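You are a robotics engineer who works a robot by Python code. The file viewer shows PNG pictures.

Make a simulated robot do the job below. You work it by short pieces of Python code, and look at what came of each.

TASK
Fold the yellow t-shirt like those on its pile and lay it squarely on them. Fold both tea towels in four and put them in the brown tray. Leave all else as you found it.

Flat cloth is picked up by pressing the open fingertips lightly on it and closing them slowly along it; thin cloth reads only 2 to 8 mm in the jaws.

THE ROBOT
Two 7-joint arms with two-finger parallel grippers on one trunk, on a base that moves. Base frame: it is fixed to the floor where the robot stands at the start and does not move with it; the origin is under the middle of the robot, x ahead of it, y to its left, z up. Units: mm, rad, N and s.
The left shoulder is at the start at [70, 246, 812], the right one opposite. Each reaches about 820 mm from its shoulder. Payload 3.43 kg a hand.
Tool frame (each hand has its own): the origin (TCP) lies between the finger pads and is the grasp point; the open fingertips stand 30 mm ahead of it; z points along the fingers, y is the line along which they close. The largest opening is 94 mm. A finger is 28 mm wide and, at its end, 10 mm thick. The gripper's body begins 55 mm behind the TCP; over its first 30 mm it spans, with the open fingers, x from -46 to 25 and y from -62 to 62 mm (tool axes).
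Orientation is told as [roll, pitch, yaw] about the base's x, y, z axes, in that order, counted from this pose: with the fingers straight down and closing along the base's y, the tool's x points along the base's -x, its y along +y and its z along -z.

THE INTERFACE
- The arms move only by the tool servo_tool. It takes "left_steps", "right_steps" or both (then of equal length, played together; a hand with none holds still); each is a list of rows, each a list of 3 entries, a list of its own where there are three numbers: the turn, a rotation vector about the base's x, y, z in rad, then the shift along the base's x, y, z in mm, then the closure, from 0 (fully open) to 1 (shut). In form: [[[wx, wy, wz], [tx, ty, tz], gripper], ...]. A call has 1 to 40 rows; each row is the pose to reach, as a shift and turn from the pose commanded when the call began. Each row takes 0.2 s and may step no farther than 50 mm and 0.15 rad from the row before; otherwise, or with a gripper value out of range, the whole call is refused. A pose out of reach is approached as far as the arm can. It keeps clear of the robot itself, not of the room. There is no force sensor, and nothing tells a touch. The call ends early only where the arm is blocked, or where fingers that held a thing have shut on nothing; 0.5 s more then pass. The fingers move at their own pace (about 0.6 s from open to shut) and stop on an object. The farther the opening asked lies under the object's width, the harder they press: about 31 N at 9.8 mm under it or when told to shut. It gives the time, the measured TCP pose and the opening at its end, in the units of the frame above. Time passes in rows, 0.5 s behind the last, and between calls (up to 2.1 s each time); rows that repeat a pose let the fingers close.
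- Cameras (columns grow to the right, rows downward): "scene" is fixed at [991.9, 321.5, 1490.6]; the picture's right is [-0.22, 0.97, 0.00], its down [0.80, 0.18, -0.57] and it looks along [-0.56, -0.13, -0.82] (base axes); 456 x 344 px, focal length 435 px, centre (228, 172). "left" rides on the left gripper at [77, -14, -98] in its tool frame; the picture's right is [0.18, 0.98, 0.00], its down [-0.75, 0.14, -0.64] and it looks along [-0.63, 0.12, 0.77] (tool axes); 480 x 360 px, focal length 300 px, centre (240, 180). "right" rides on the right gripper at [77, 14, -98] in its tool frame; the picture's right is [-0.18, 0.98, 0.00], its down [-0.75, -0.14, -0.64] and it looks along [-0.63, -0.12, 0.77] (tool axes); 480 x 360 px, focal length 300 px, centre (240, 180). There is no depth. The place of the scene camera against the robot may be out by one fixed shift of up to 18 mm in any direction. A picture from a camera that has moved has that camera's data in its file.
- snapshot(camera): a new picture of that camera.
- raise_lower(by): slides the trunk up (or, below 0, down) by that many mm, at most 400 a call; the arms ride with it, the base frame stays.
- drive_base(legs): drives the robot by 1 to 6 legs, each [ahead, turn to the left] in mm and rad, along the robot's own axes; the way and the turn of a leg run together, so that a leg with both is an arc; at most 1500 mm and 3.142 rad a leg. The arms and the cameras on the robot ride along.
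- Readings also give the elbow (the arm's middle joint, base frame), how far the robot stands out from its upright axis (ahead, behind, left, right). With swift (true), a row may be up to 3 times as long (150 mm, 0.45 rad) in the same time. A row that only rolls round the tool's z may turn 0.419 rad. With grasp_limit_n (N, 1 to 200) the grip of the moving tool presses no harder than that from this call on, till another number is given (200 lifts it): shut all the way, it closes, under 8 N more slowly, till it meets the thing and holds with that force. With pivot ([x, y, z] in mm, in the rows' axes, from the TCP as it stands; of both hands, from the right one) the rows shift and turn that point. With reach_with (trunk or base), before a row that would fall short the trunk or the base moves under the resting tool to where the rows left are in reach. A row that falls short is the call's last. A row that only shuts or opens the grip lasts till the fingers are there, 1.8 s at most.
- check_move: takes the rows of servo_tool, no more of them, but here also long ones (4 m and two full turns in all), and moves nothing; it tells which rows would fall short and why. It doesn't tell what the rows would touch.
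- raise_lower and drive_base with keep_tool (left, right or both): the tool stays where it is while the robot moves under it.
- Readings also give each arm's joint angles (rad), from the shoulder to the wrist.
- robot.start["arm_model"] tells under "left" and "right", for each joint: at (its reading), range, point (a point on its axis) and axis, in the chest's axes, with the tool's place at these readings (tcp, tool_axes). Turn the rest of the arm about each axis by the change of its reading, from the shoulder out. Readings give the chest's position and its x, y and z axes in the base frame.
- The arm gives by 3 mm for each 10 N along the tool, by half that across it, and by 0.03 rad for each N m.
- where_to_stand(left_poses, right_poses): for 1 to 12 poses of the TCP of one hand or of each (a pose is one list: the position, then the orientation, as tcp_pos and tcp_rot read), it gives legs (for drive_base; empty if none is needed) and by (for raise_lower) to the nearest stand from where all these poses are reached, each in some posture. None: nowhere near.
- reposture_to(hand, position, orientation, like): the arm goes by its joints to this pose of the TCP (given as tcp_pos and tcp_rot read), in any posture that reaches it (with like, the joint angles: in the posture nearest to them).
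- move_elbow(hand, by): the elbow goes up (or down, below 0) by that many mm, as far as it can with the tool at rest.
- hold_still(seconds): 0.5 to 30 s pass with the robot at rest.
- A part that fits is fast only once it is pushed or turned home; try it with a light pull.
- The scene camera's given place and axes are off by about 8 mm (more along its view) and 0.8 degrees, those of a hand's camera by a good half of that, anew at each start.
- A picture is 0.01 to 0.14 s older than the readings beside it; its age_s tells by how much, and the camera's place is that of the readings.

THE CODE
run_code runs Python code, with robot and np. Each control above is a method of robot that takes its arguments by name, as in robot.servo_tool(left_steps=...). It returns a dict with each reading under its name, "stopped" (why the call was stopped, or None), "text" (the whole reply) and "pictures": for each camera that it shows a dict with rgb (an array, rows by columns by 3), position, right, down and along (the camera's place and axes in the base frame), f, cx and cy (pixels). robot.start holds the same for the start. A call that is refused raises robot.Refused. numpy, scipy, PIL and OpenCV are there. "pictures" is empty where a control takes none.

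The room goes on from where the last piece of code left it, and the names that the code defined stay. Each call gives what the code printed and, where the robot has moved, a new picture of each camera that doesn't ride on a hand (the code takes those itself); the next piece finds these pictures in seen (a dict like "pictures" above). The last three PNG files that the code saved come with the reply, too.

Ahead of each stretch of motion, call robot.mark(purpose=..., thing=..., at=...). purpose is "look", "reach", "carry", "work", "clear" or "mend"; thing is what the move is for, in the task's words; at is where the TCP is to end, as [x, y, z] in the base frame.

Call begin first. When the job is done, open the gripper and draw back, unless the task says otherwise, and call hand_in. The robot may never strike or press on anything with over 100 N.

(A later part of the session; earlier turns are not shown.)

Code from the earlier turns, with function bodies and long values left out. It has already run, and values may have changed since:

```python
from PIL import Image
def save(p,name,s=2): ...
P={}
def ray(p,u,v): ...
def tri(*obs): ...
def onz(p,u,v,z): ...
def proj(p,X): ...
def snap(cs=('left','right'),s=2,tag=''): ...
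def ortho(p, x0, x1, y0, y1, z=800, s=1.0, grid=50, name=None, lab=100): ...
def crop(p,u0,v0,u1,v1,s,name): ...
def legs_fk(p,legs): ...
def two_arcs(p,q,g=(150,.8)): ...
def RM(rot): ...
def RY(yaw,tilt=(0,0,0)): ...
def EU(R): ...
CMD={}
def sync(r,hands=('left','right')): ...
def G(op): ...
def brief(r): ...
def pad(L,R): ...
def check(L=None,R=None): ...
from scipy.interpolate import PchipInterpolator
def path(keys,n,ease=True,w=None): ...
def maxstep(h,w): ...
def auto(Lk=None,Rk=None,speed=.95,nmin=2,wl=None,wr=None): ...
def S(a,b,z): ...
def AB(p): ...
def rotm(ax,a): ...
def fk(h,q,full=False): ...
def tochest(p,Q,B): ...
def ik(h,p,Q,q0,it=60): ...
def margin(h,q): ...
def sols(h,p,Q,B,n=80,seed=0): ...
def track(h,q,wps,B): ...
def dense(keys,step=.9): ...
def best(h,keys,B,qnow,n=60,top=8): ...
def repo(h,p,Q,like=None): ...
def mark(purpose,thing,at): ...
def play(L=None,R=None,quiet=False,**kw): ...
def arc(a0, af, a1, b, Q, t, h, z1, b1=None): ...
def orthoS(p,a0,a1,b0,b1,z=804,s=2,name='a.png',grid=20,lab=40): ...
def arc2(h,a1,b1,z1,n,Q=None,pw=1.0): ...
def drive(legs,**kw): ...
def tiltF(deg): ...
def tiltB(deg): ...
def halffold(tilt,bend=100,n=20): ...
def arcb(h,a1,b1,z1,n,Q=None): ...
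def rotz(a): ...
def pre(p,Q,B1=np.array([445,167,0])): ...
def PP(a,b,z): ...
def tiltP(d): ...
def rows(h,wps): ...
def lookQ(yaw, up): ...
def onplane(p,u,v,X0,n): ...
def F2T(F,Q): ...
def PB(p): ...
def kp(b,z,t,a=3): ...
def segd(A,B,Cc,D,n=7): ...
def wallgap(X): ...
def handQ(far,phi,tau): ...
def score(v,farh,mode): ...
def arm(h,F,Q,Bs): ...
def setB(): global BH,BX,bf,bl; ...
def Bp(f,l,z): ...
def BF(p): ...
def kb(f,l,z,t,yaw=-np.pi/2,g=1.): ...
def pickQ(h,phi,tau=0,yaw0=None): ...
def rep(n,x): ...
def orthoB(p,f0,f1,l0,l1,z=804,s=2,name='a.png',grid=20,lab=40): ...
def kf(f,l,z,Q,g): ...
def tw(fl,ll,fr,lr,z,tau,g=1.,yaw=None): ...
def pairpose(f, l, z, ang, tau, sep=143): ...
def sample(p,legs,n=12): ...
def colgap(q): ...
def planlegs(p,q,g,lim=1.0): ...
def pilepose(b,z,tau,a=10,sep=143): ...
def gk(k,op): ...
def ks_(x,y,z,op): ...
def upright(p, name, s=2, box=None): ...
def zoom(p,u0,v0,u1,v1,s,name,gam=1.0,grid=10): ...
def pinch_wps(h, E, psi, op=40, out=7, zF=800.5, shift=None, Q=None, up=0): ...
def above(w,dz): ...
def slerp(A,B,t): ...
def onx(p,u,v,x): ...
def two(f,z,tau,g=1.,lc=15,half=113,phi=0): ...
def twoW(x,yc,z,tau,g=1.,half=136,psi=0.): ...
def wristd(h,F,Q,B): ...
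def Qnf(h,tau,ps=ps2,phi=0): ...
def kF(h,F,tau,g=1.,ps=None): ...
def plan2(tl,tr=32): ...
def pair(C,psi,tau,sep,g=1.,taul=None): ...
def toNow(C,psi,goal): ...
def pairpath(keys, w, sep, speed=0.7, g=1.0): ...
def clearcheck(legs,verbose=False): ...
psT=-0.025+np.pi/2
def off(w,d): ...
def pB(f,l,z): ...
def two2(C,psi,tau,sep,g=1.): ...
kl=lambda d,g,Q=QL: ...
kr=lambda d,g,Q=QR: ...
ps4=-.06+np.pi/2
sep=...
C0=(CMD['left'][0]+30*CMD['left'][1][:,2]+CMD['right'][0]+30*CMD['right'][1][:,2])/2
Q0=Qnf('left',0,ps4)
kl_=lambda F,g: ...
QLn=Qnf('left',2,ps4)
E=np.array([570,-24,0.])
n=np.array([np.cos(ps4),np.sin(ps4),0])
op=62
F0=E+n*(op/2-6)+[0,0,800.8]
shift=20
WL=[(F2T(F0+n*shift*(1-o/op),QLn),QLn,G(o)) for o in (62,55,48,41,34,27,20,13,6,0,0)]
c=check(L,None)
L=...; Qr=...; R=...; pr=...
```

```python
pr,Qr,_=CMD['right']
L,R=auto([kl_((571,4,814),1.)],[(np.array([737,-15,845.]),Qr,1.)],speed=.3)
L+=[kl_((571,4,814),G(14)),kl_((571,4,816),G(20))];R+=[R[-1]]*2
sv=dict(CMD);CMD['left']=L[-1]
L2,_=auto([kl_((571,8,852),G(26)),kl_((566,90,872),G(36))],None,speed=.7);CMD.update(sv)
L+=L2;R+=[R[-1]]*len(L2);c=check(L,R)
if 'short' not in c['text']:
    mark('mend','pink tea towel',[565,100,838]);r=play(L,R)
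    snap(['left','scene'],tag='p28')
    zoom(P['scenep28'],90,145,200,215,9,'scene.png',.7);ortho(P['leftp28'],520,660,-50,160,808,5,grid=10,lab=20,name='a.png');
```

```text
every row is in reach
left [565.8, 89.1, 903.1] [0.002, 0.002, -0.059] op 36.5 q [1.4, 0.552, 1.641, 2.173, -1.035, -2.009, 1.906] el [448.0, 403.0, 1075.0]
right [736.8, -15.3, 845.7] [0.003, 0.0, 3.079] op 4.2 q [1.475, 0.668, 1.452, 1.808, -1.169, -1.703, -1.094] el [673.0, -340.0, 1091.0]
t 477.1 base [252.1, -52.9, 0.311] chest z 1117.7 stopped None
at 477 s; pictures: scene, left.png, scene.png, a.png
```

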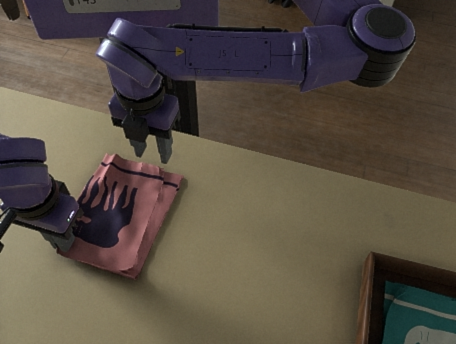

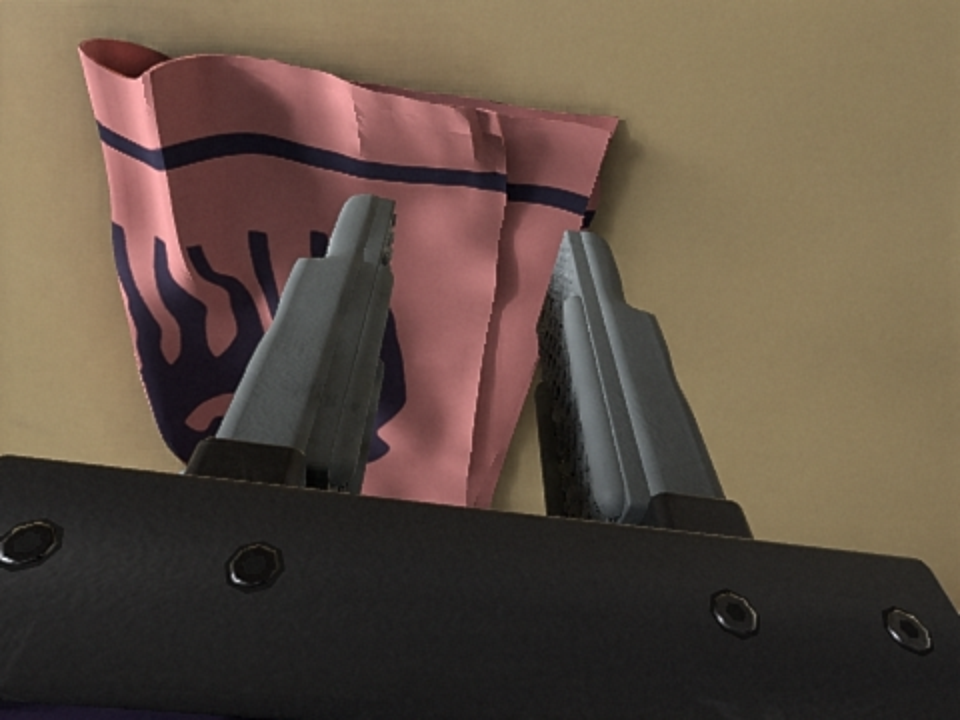

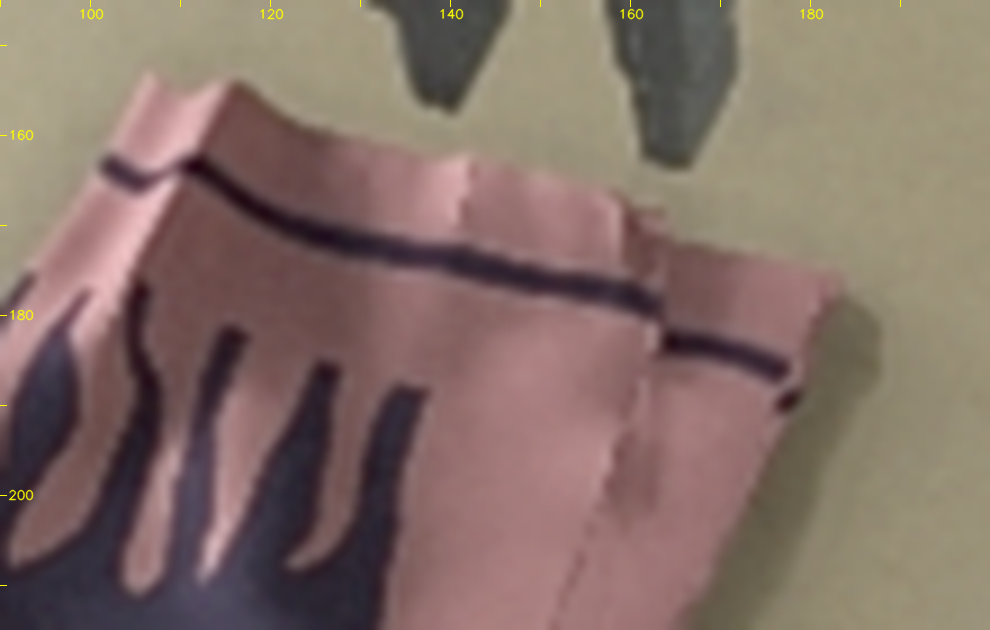

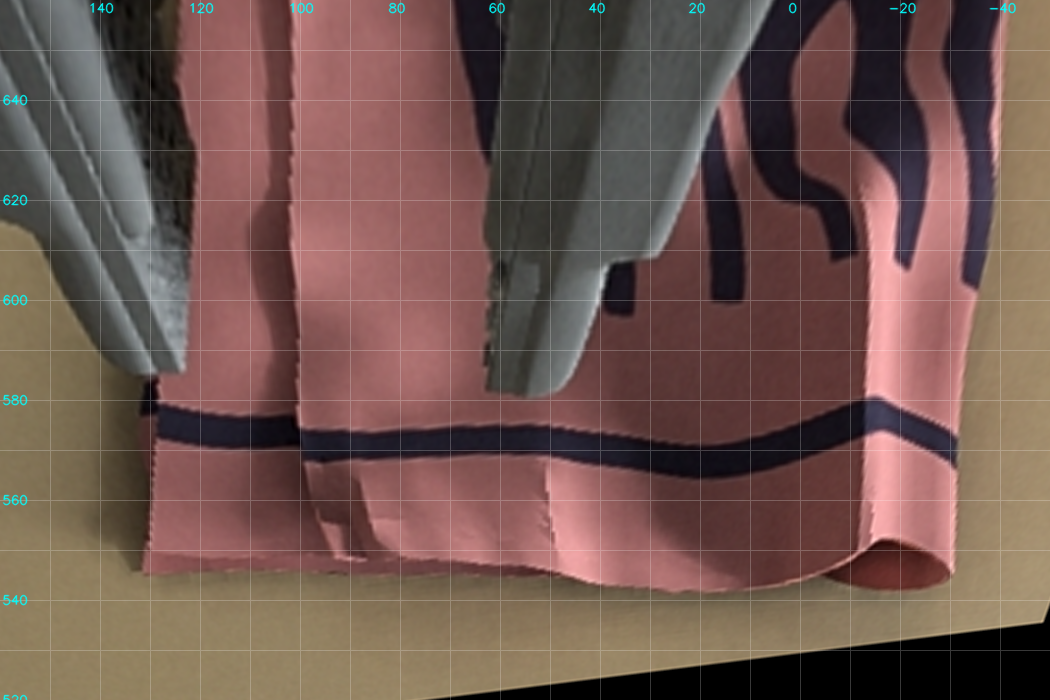

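```python
L,_=auto([kl_((568,72,830),G(22)),kl_((568,72,803),G(22))],None,speed=.5,wl=[1.3,1])
L+=[kl_((568,72,803),G(22))]+[kl_((568+.06*d,72+d,803),G(22)) for d in (4,10,17,24,29,32,32)]
sv=dict(CMD);CMD['left']=L[-1]
L2,_=auto([kl_((570,104,835),G(26)),kl_((569,60,868),G(40)),kl_((569,0,868),G(48))],None,speed=.75);CMD.update(sv)
c=check(L+L2,None)
if 'short' not in c['text']:
    mark('mend','pink tea towel',[570,104,833]);r=play(L+L2,None)
    snap(['left','scene'],tag='p29')
    zoom(P['scenep29'],90,145,200,215,9,'scene.png',.7);ortho(P['leftp29'],520,660,-50,160,808,5,grid=10,lab=20,name='a.png');
```

```text
every row is in reach
left [568.8, -1.2, 898.8] [-0.005, 0.0, -0.061] op 48.5 q [1.415, 0.239, 1.597, 2.009, -1.059, -1.981, 2.042] el [500.0, 328.0, 1075.0]
right [736.7, -15.2, 845.6] [0.003, 0.0, 3.079] op 4.2 q [1.473, 0.667, 1.45, 1.806, -1.171, -1.702, -1.094] el [673.0, -339.0, 1090.9]
t 481.6 base [252.1, -52.9, 0.311] chest z 1118.6 stopped None
at 482 s; pictures: scene, left.png, scene.png, a.png
```

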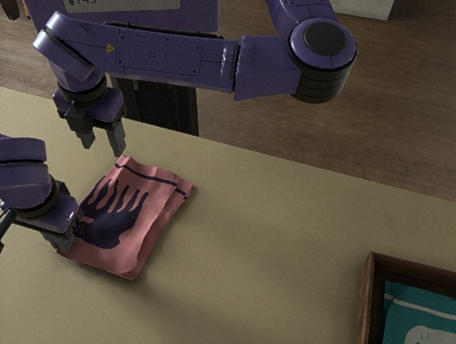

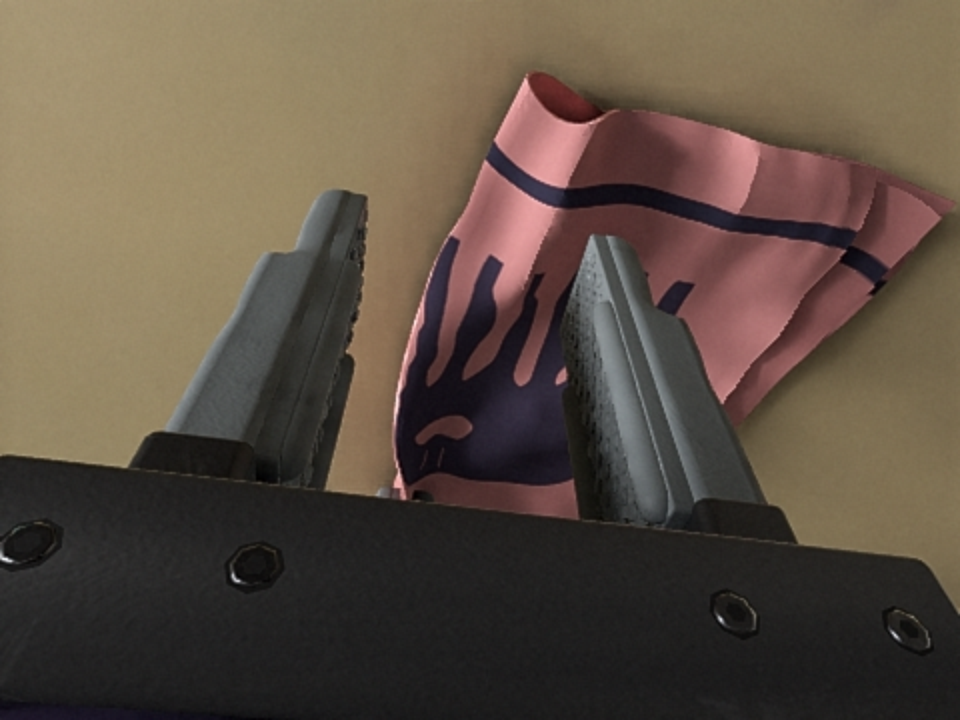

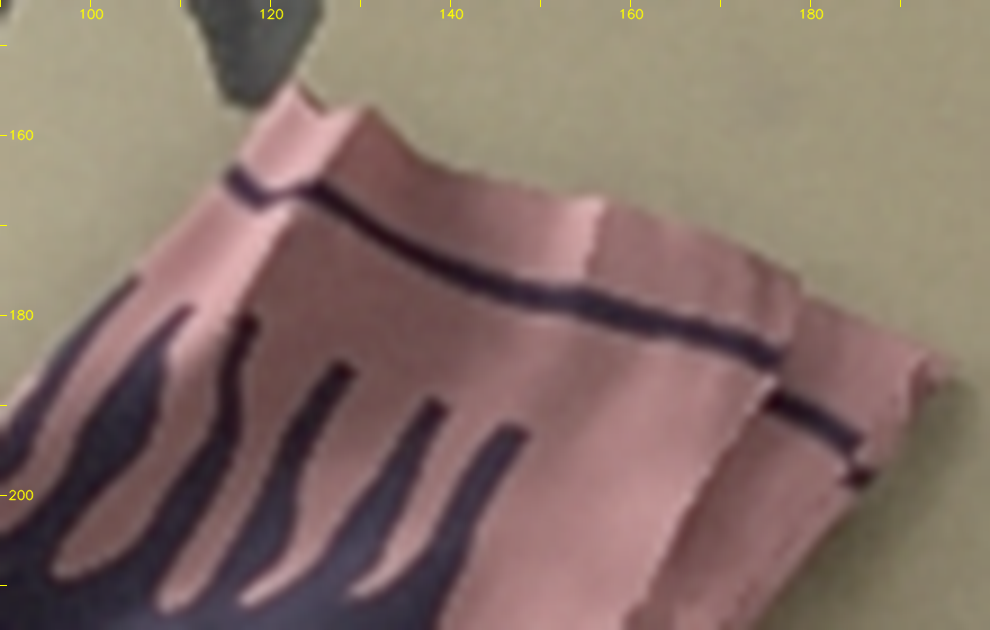

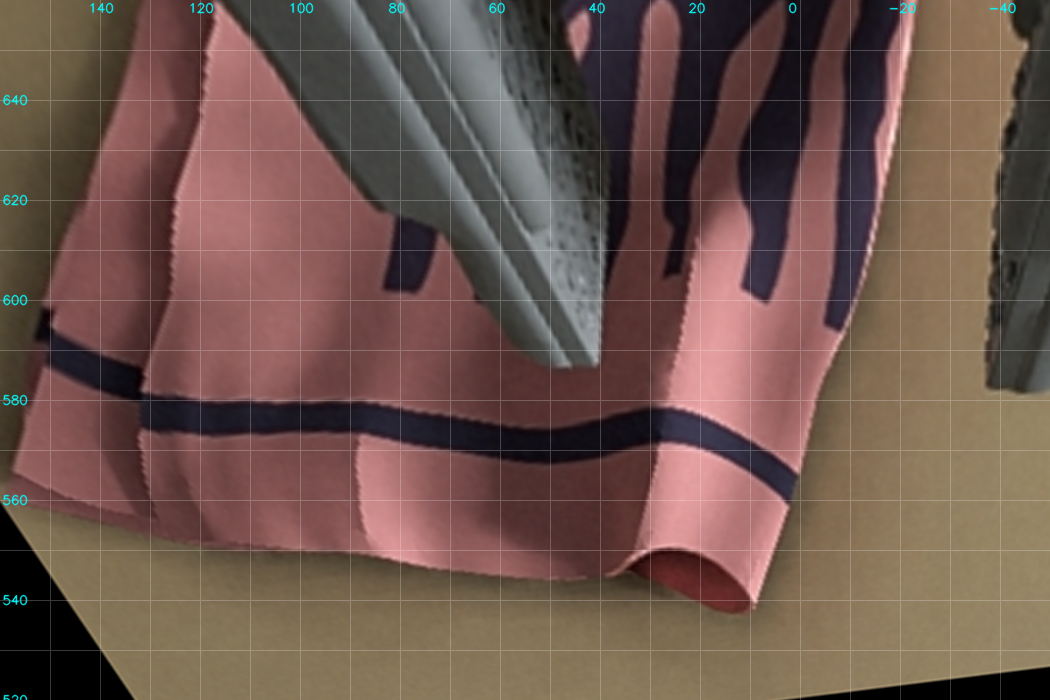

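```python
psC=np.pi/2-.22;n=np.array([np.cos(psC),np.sin(psC),0]);O=np.array([577,148.8,801.8])
kc=lambda op,dz=0,d=0:kF('left',O-n*(op/2-d)+[0,0,dz],-2,G(op),psC)
L,_=auto([kc(31,40),kc(31)],None,speed=.55,wl=[2.5,1.3])
L+=[kc(31)]+[kc(o) for o in (27,23,19,16,13,13)]
sv=dict(CMD);CMD['left']=L[-1]
L2,_=auto([kc(13,28),kF('left',(571,90,868),0,G(35),psC+.1),kF('left',(571,25,868),0,G(50),psC+.05)],None,speed=.75);CMD.update(sv)
c=check(L+L2,None)
if 'short' not in c['text']:
    mark('mend','pink tea towel',[575,142,832]);r=play(L+L2,None)
    snap(['left','scene'],tag='p30')
    zoom(P['scenep30'],90,145,210,225,8,'scene.png',.7);ortho(P['leftp30'],520,660,-40,170,808,5,grid=10,lab=20,name='a.png');
```

```text
every row is in reach
left [570.8, 24.7, 898.9] [-0.002, -0.002, -0.166] op 49.8 q [1.401, 0.323, 1.62, 2.054, -1.051, -2.007, 1.909] el [488.0, 350.0, 1070.0]
right [736.6, -14.6, 845.6] [0.003, 0.002, 3.079] op 4.2 q [1.478, 0.668, 1.452, 1.81, -1.166, -1.705, -1.093] el [673.0, -339.0, 1090.0]
t 487.0 base [252.1, -52.9, 0.311] chest z 1116.4 stopped None
at 487 s; pictures: scene, left.png, scene.png, a.png
```

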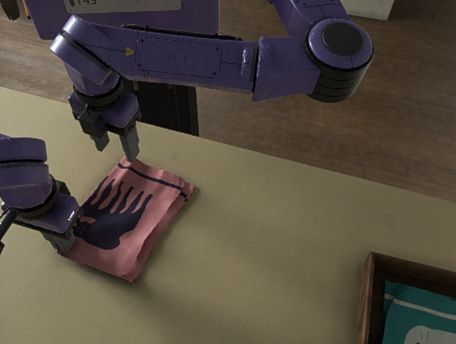

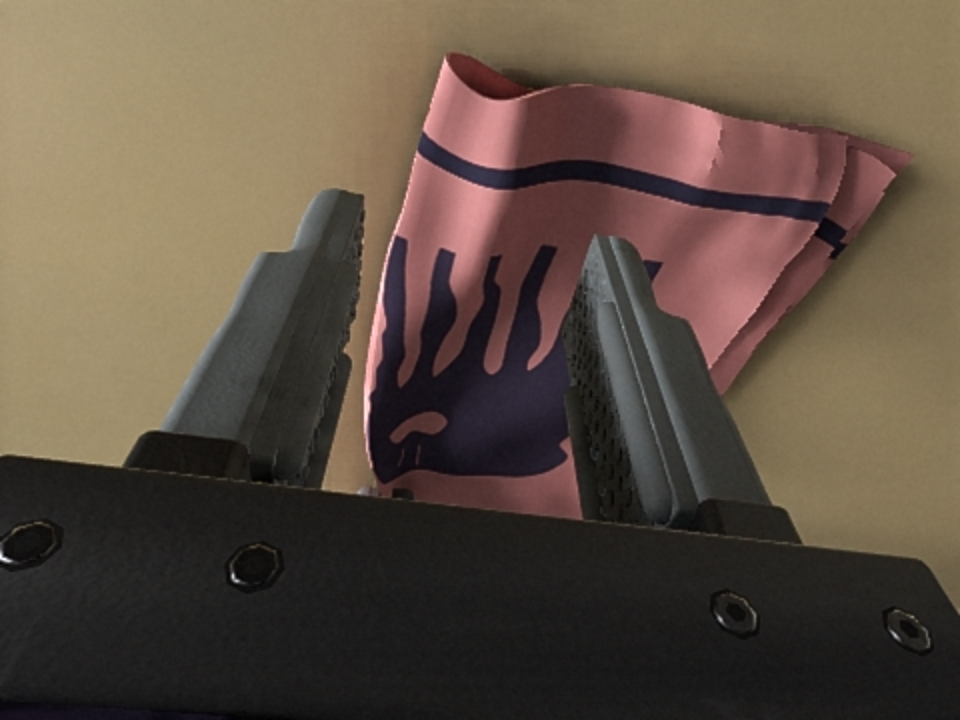

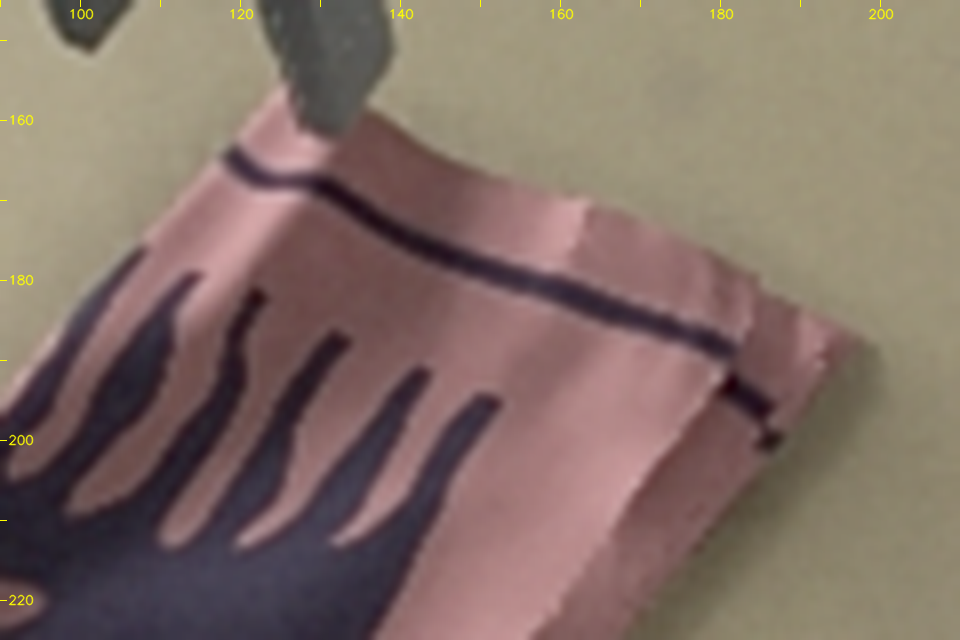

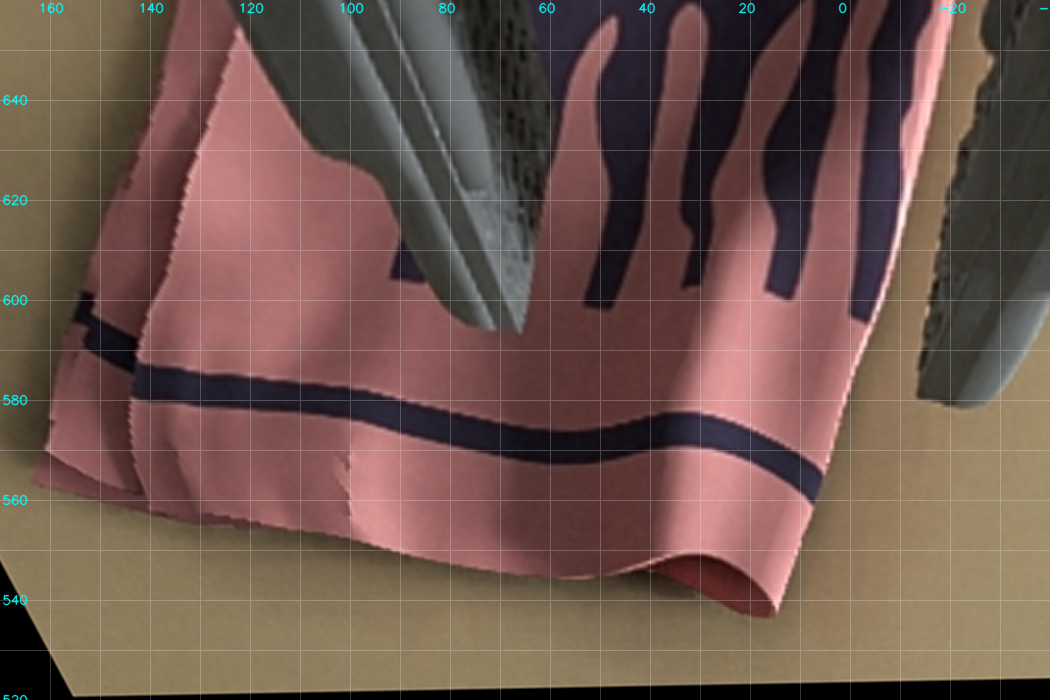

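```python
psC=np.pi/2-.24;n=np.array([np.cos(psC),np.sin(psC),0]);E=np.array([569,4.5,0.]);op=52
F0=E+n*(op/2-7)+[0,0,799.8];shift=17
WL=[kF('left',F0+n*shift*(1-o/op),min(np.degrees(np.arctan(3.2/(o+10))),5.5),G(o),psC) for o in (52,46,40,34,28,22,15,8,0,0)]
L,_=auto([WL[0]],None,speed=.45);L+=WL;c=check(L,None)
if 'short' not in c['text']:
    mark('reach','pink tea towel',WL[-1][0]);r=play(L,None)
    pl,Ql,_=CMD['left'];pr,Qr,_=CMD['right']
    L,R=auto([(pl+[0,3,36],Qnf('left',0,psC),1.)],[(pr+[1,18,40],Qnf('right',0,psC+.06),1.)],speed=.3)
    mark('carry','pink tea towel',[878,678,858]);r=play(L,R)
    snap(['left','right','scene'],tag='p31')
    zoom(P['leftp31'],190,30,400,160,5,'left.png',.7)
```

```text
every row is in reach
left [576.7, 34.2, 833.3] [0.094, 0.0, -0.243] op 5.9 q [1.302, 0.297, 1.508, 1.99, -1.239, -2.002, 1.81] el [485.0, 341.0, 1038.0]
right [736.0, -15.2, 845.8] [0.002, 0.002, 3.079] op 4.2 q [1.478, 0.668, 1.452, 1.81, -1.164, -1.705, -1.093] el [673.0, -340.0, 1090.0]
t 490.0 base [252.1, -52.9, 0.311] chest z 1115.8 stopped None
left [577.1, 38.9, 866.5] [0.002, 0.002, -0.239] op 5.7 q [1.321, 0.367, 1.593, 2.039, -1.157, -1.977, 1.763] el [476.9, 359.0, 1049.0]
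right [737.8, 3.2, 885.3] [0.003, 0.0, 2.96] op 4.2 q [1.578, 0.614, 1.447, 1.78, -1.049, -1.752, -0.941] el [678.0, -324.0, 1116.0]
t 491.2 base [252.1, -52.9, 0.311] chest z 1117.3 stopped None
at 491 s; pictures: scene, right.png, scene.png, left.png
```

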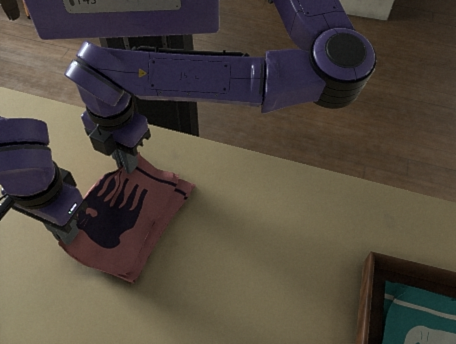

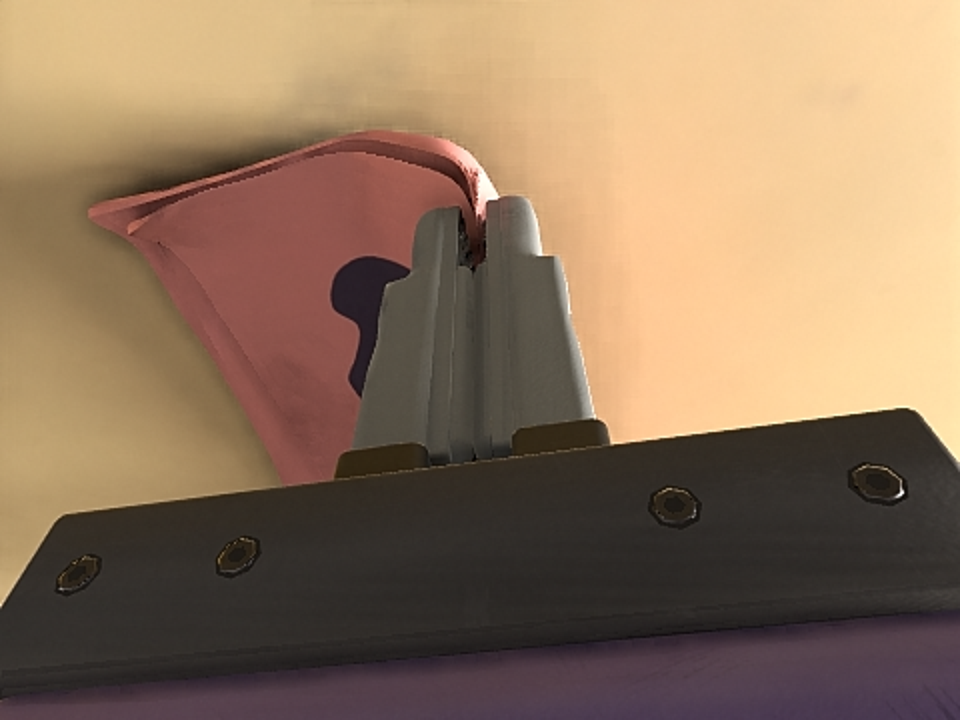

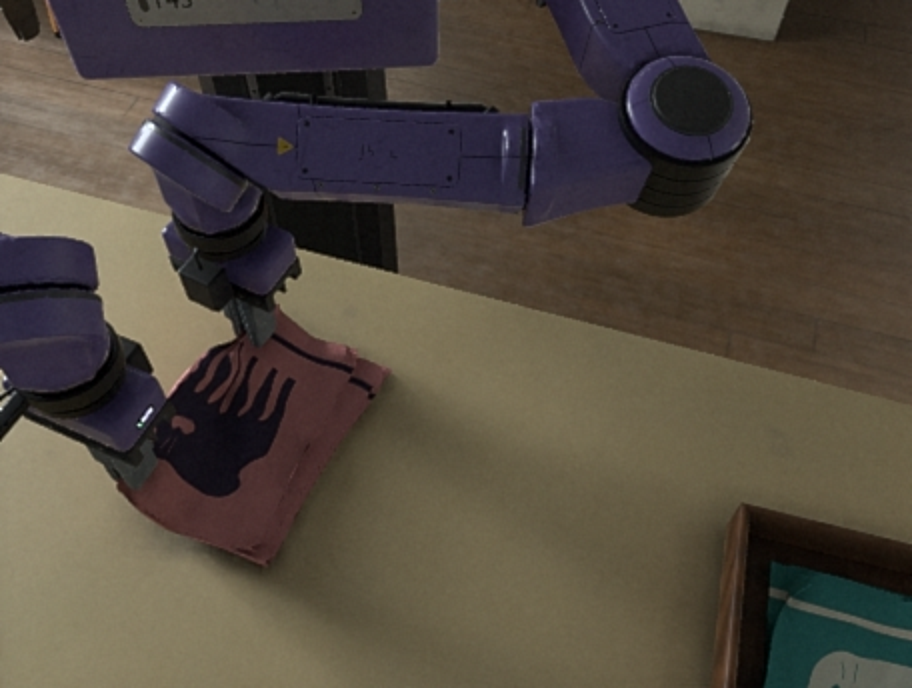

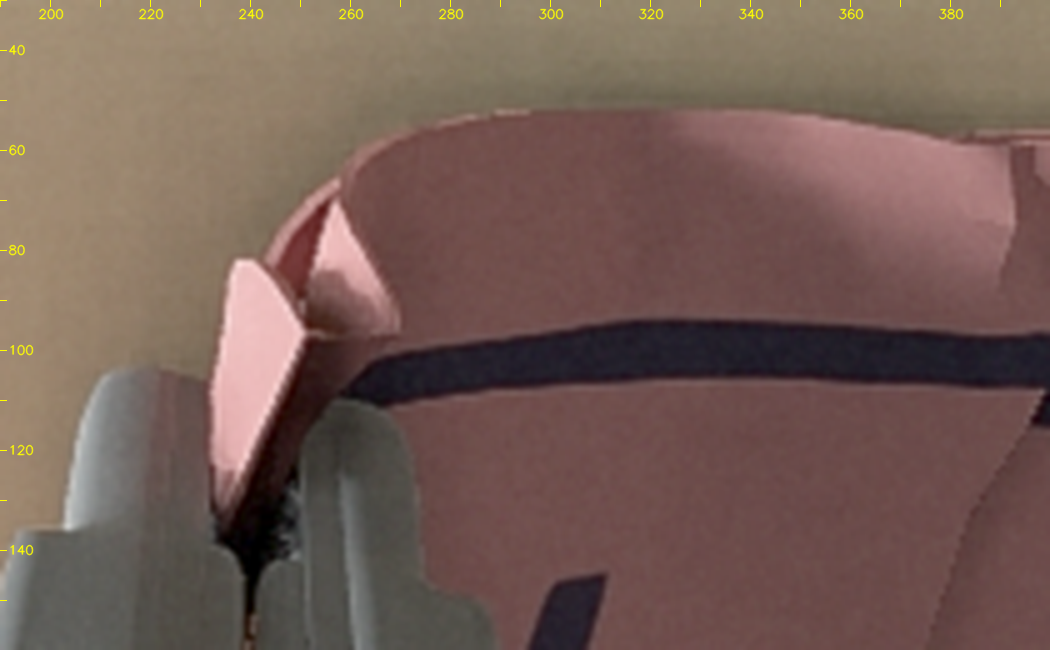

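```python
def pairD(C,psi,tau,sep,dz,dn=0,g=1.):
    a,b=pair(C,psi,tau,sep,g);n=np.array([np.cos(psi),np.sin(psi),0]);d=np.array([0,0,dz/2])-n*dn/2
    return (a[0]-d,a[1],a[2]),(b[0]+d,b[1],b[2])
def pairpathD(keys,w,sep,speed=.7):
    K=np.array([[*k[0],*k[1:]] for k in keys],float);t=np.r_[0,np.cumsum(w)]/np.sum(w);f=PchipInterpolator(t,K)
    for n in range(2,41):
        s=np.arange(1,n+1)/n;s=np.clip(.55*s+.45*(3*s**2-2*s**3),0,1)
        W=[pairD(v[:3],v[3],v[4],sep,v[5],v[6]) for v in f(s)];L=[x[0] for x in W];R=[x[1] for x in W]
        if max(maxstep('left',L),maxstep('right',R))<=speed: return L,R
    raise Exception('too long')
GOAL=np.array([342,436,.9]);setB()
C0=(CMD['left'][0]+30*CMD['left'][1][:,2]+CMD['right'][0]+30*CMD['right'][1][:,2])/2;d=CMD['left'][0]-CMD['right'][0];ps0=np.arctan2(-d[0],d[1]);sep=np.linalg.norm(d[:2])+1;print(C0,ps0,sep,d)
C2,psi2=toNow((793,770,1040),psT,GOAL);print(C2,psi2)
L,R=pairpathD([(C0,ps0,0,-d[2],0),(C0+[8,35,60],ps0,0,14,0),(C0+[40,50,150],ps0-.1,0,12,0),(C2,psi2,0,12,0)],[2,3,4],sep,speed=.7);print(len(L));c=check(L,R)
if 'short' not in c['text']:
    mark('carry','pink tea towel',[876,678,858]);r=play(L,R)
    snap(['left','right','scene'],tag='p32')
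legs=[[-195,0],[0,.99],[615,-.4]];clearcheck(legs)
```

```text
[657.43690547  21.33760426 845.33094298] 1.3469915088798923 166.24744996996174 [-161.12618906   36.67520852  -19.33811405]
[ 810.60027854  -25.07877122 1040.        ] 0.9586611776074008
13
every row is in reach
left [742.1, 22.8, 1064.8] [0.002, -0.003, -0.611] op 5.7 q [1.688, -0.019, 1.843, 1.192, -0.672, -2.37, 1.194] el [523.0, 258.0, 1158.0]
right [878.1, -72.2, 1076.7] [0.007, 0.002, 2.527] op 4.2 q [1.939, 0.592, 1.428, 1.229, -0.552, -2.164, -0.826] el [664.0, -322.0, 1204.0]
t 494.5 base [252.1, -52.9, 0.311] chest z 1115.9 stopped None
end [343.02 432.15   0.9 ] col 67 {'left_tcp_pos': 210, 'left_elbow': 158, 'right_tcp_pos': 203, 'right_elbow': 335, 'lsh': 373} ymin -383
at 495 s; pictures: scene, left.png, right.png, scene.png
```

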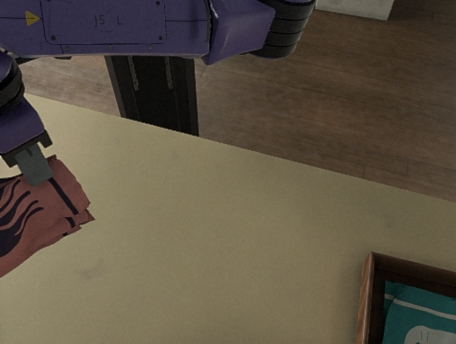

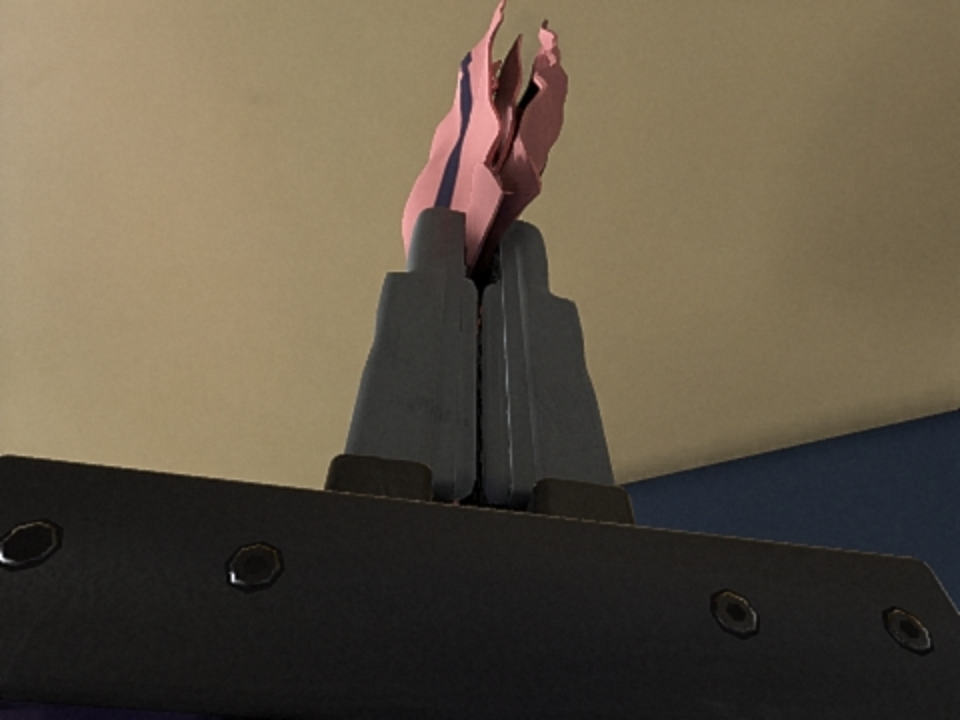

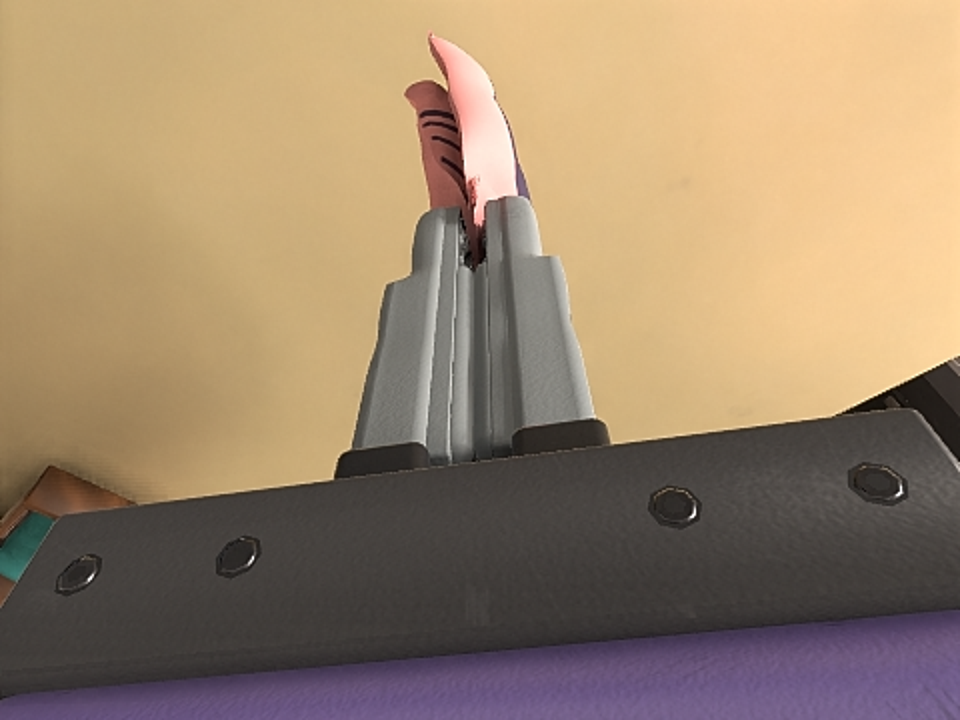

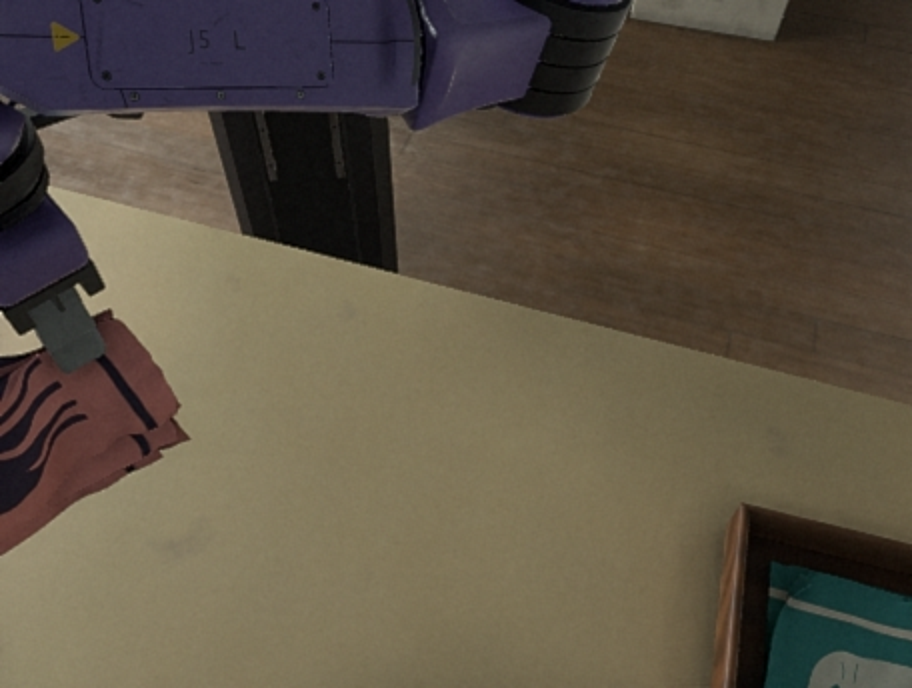

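```python
legs=[[-198,0],[0,.99],[612,-.4]];cg,wg=clearcheck(legs)
if cg>50 and wg>120:
    mark('carry','pink tea towel',[876,768,1075]);r=drive(legs);setB()
    snap(['left','right','scene'],tag='p33')
    a=ortho(P['leftp33'],600,960,470,880,843,1.5,grid=20,lab=40);b=ortho(P['rightp33'],600,960,470,880,843,1.5,grid=20,lab=40)
    Image.fromarray(np.hstack([a,b])).save('scene.png')
    print(wallgap(np.array(r['left_elbow'])),colgap(np.array(r['robot x, y, heading'])))
```

```text
end [338.81 428.58   0.9 ] col 71 {'left_tcp_pos': 214, 'left_elbow': 162, 'right_tcp_pos': 207, 'right_elbow': 339, 'lsh': 377} ymin -384
left [685.2, 777.8, 1064.1] [0.0, 0.0, -0.003] op 5.5 q [1.689, -0.019, 1.838, 1.192, -0.672, -2.365, 1.19] el [370.0, 846.0, 1159.0]
right [850.8, 777.9, 1075.6] [0.005, 0.0, 3.135] op 4.2 q [1.918, 0.595, 1.461, 1.23, -0.564, -2.182, -0.808] el [818.0, 451.0, 1201.0]
t 502.1 base [321.4, 438.6, 0.92] chest z 1116.5 stopped None
155.67813695210222 86.0183605699304
at 504 s; pictures: scene, left.png, right.png, scene.png
```

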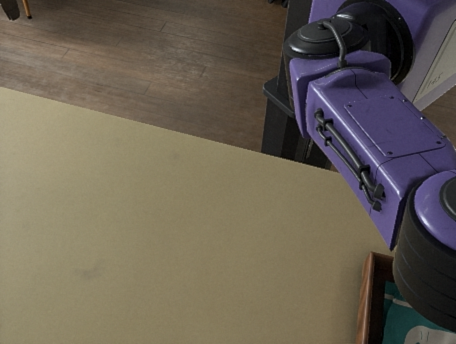

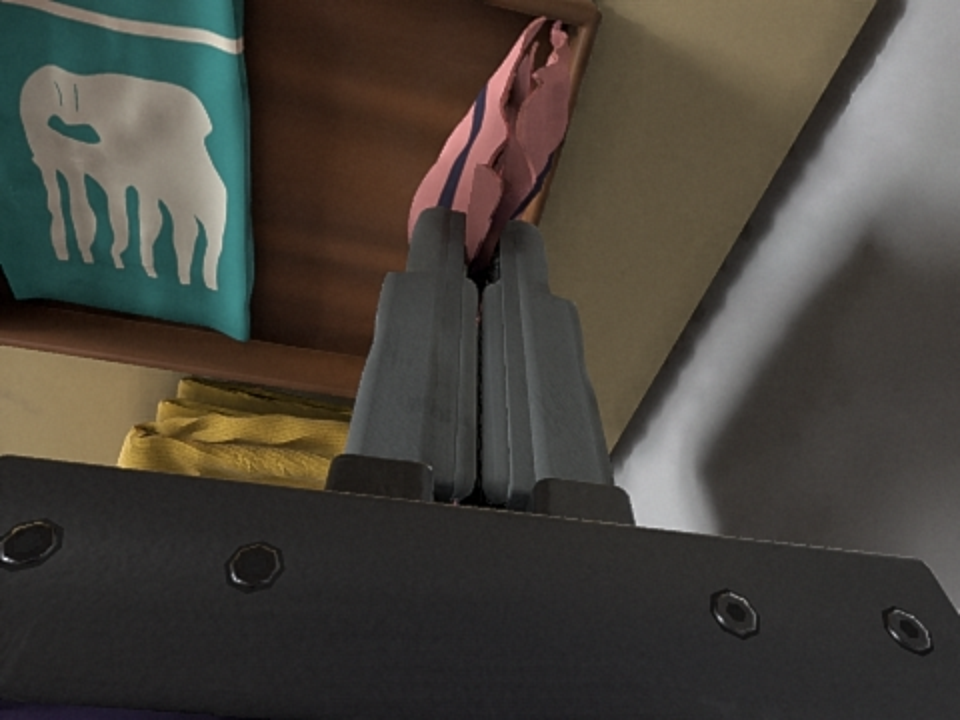

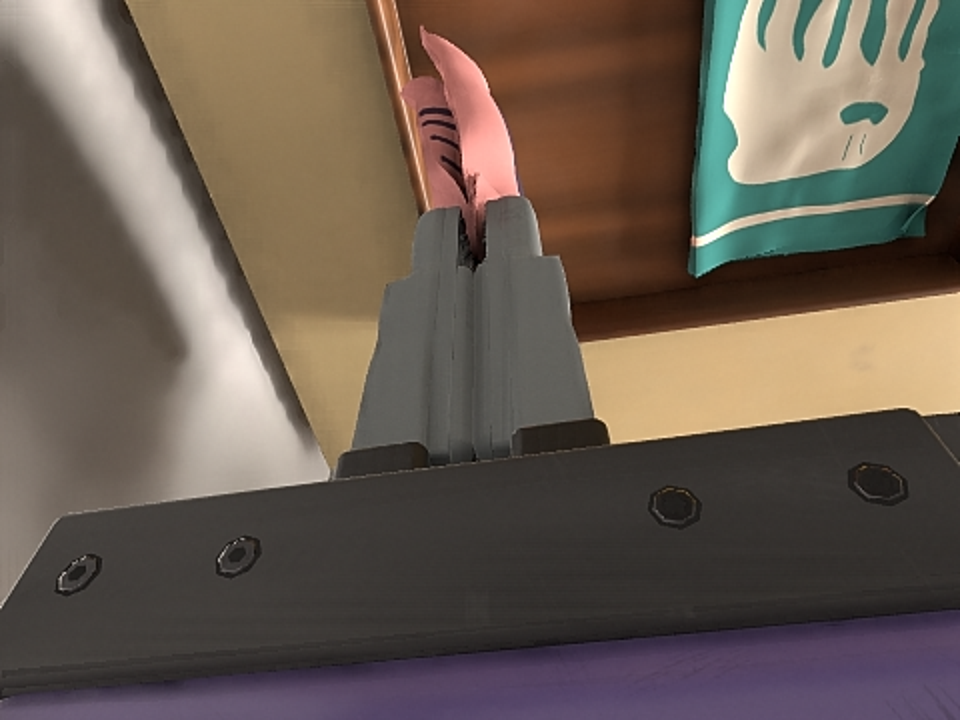

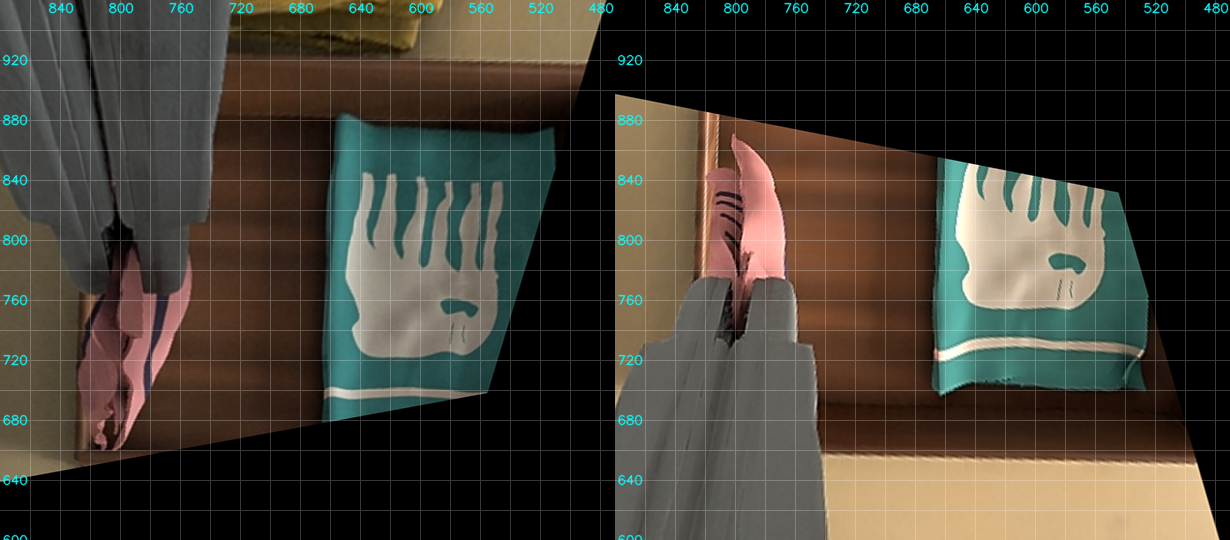

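```python
l=P['leftp33'];r_=P['rightp33']
print([onz(l,*uv,895).round() for uv in [(272,8),(280,11)]],[onz(r_,*uv,900).round() for uv in [(211,14),(203,45)]])
C0=(CMD['left'][0]+30*CMD['left'][1][:,2]+CMD['right'][0]+30*CMD['right'][1][:,2])/2;d=CMD['left'][0]-CMD['right'][0];ps0=np.arctan2(-d[0],d[1]);print(C0,ps0)
keys=[(C0,ps0,0,-d[2],0),((793,781,992),psT,2,12,0),((793,785,950),psT,4,12,0),((793,757,912),psT,10,10,2),((792,712,866),psT,16,6,6),((791,683,837),psT,20,2,10)]
L,R=pairpathD(keys,[2.5,1.9,2.3,3,2.2],sep,speed=.5);print(len(L));c=check(L,R)
if 'short' not in c['text']:
    mark('carry','pink tea towel',R[-1][0]);r=play(L,R)
    snap(['left','right','scene'],tag='p34')
    print(wallgap(np.array(r['left_elbow'])))
```

```text
[array([651., 797., 895.]), array([652., 804., 895.])] [array([880., 794., 900.]), array([858., 807., 900.])]
[ 767.99950556  777.77500194 1039.8501875 ] 1.571400191455796
14
every row is in reach
left [707.3, 679.3, 864.1] [0.353, -0.005, -0.026] op 5.5 q [1.381, -0.279, 1.525, 1.255, -1.311, -2.124, 1.316] el [416.0, 785.0, 1064.0]
right [872.7, 664.7, 866.8] [-0.346, 0.0, 3.115] op 4.2 q [1.459, 1.265, 1.496, 1.915, -1.332, -1.253, -1.187] el [844.0, 270.0, 1102.0]
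t 507.5 base [321.5, 438.6, 0.918] chest z 1116.6 stopped None
213.40817459047273
at 508 s; pictures: scene, left.png, right.png, scene.png
```

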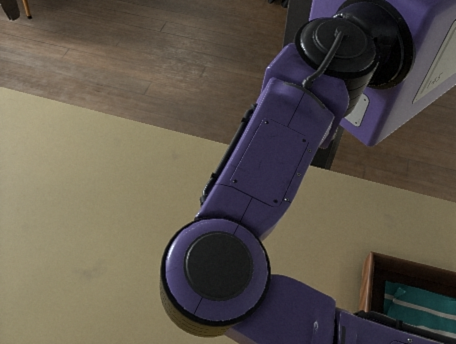

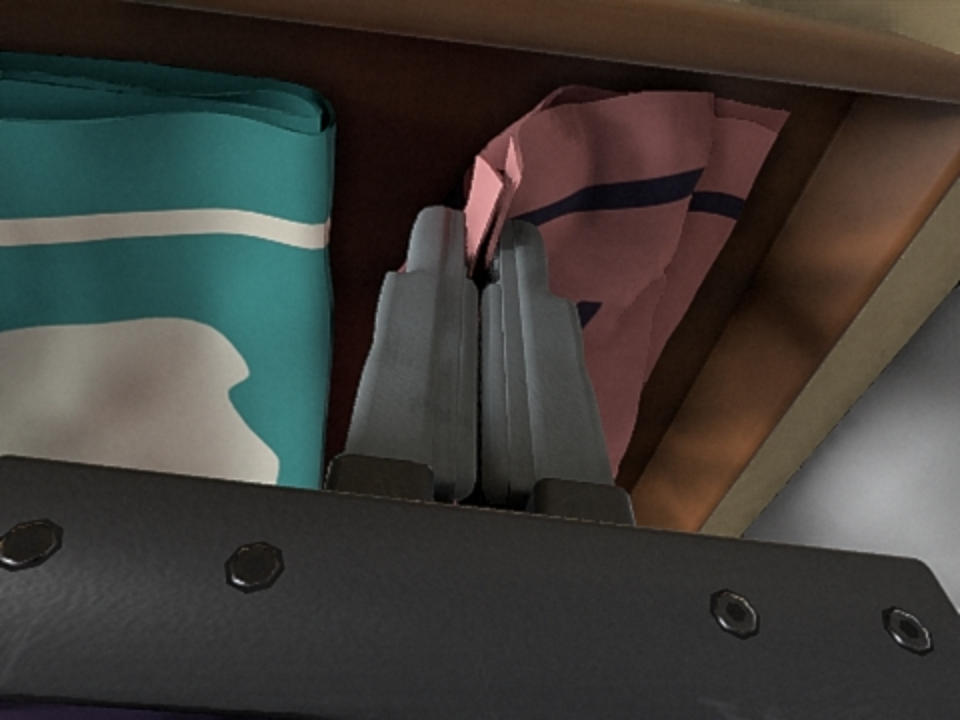

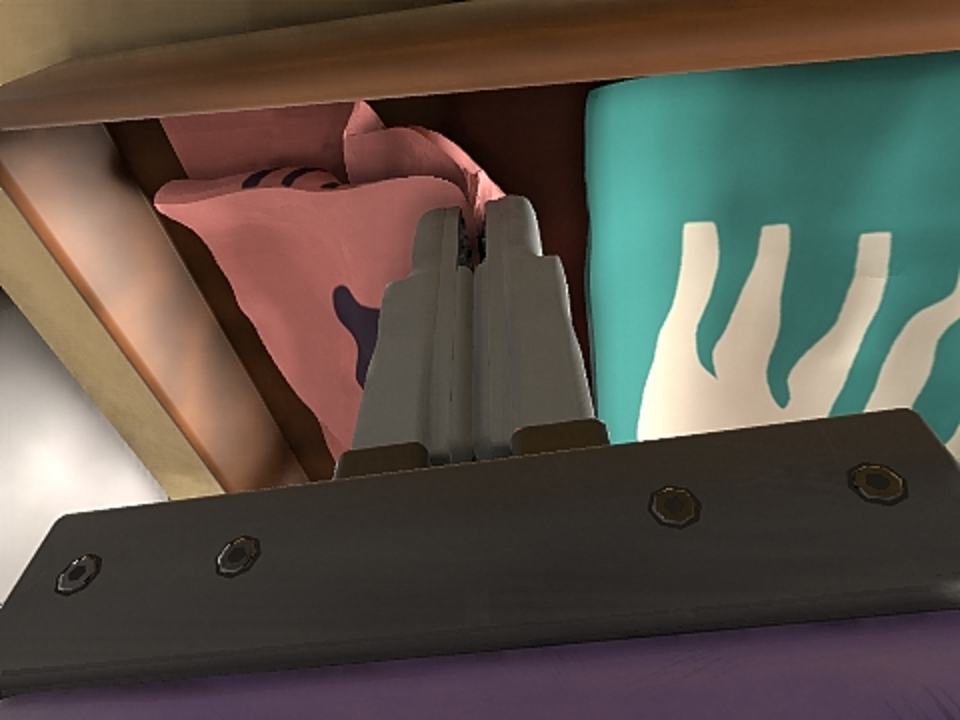

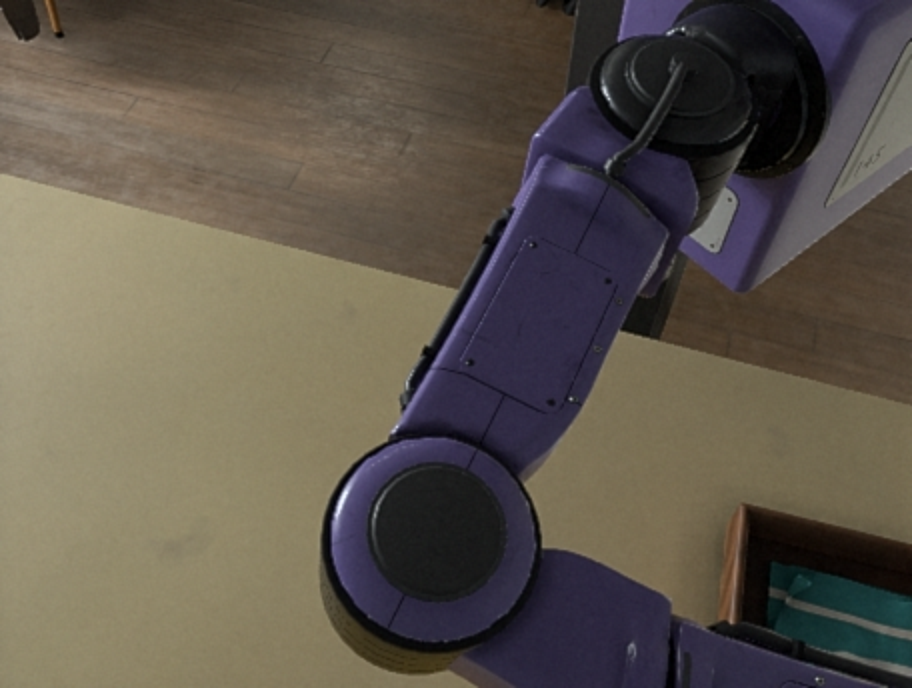

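```python
import inspect
snap(('left','right','scene'),s=2,tag='q1')
```

```text
at 508 s; pictures: left.png, right.png, scene.png
```

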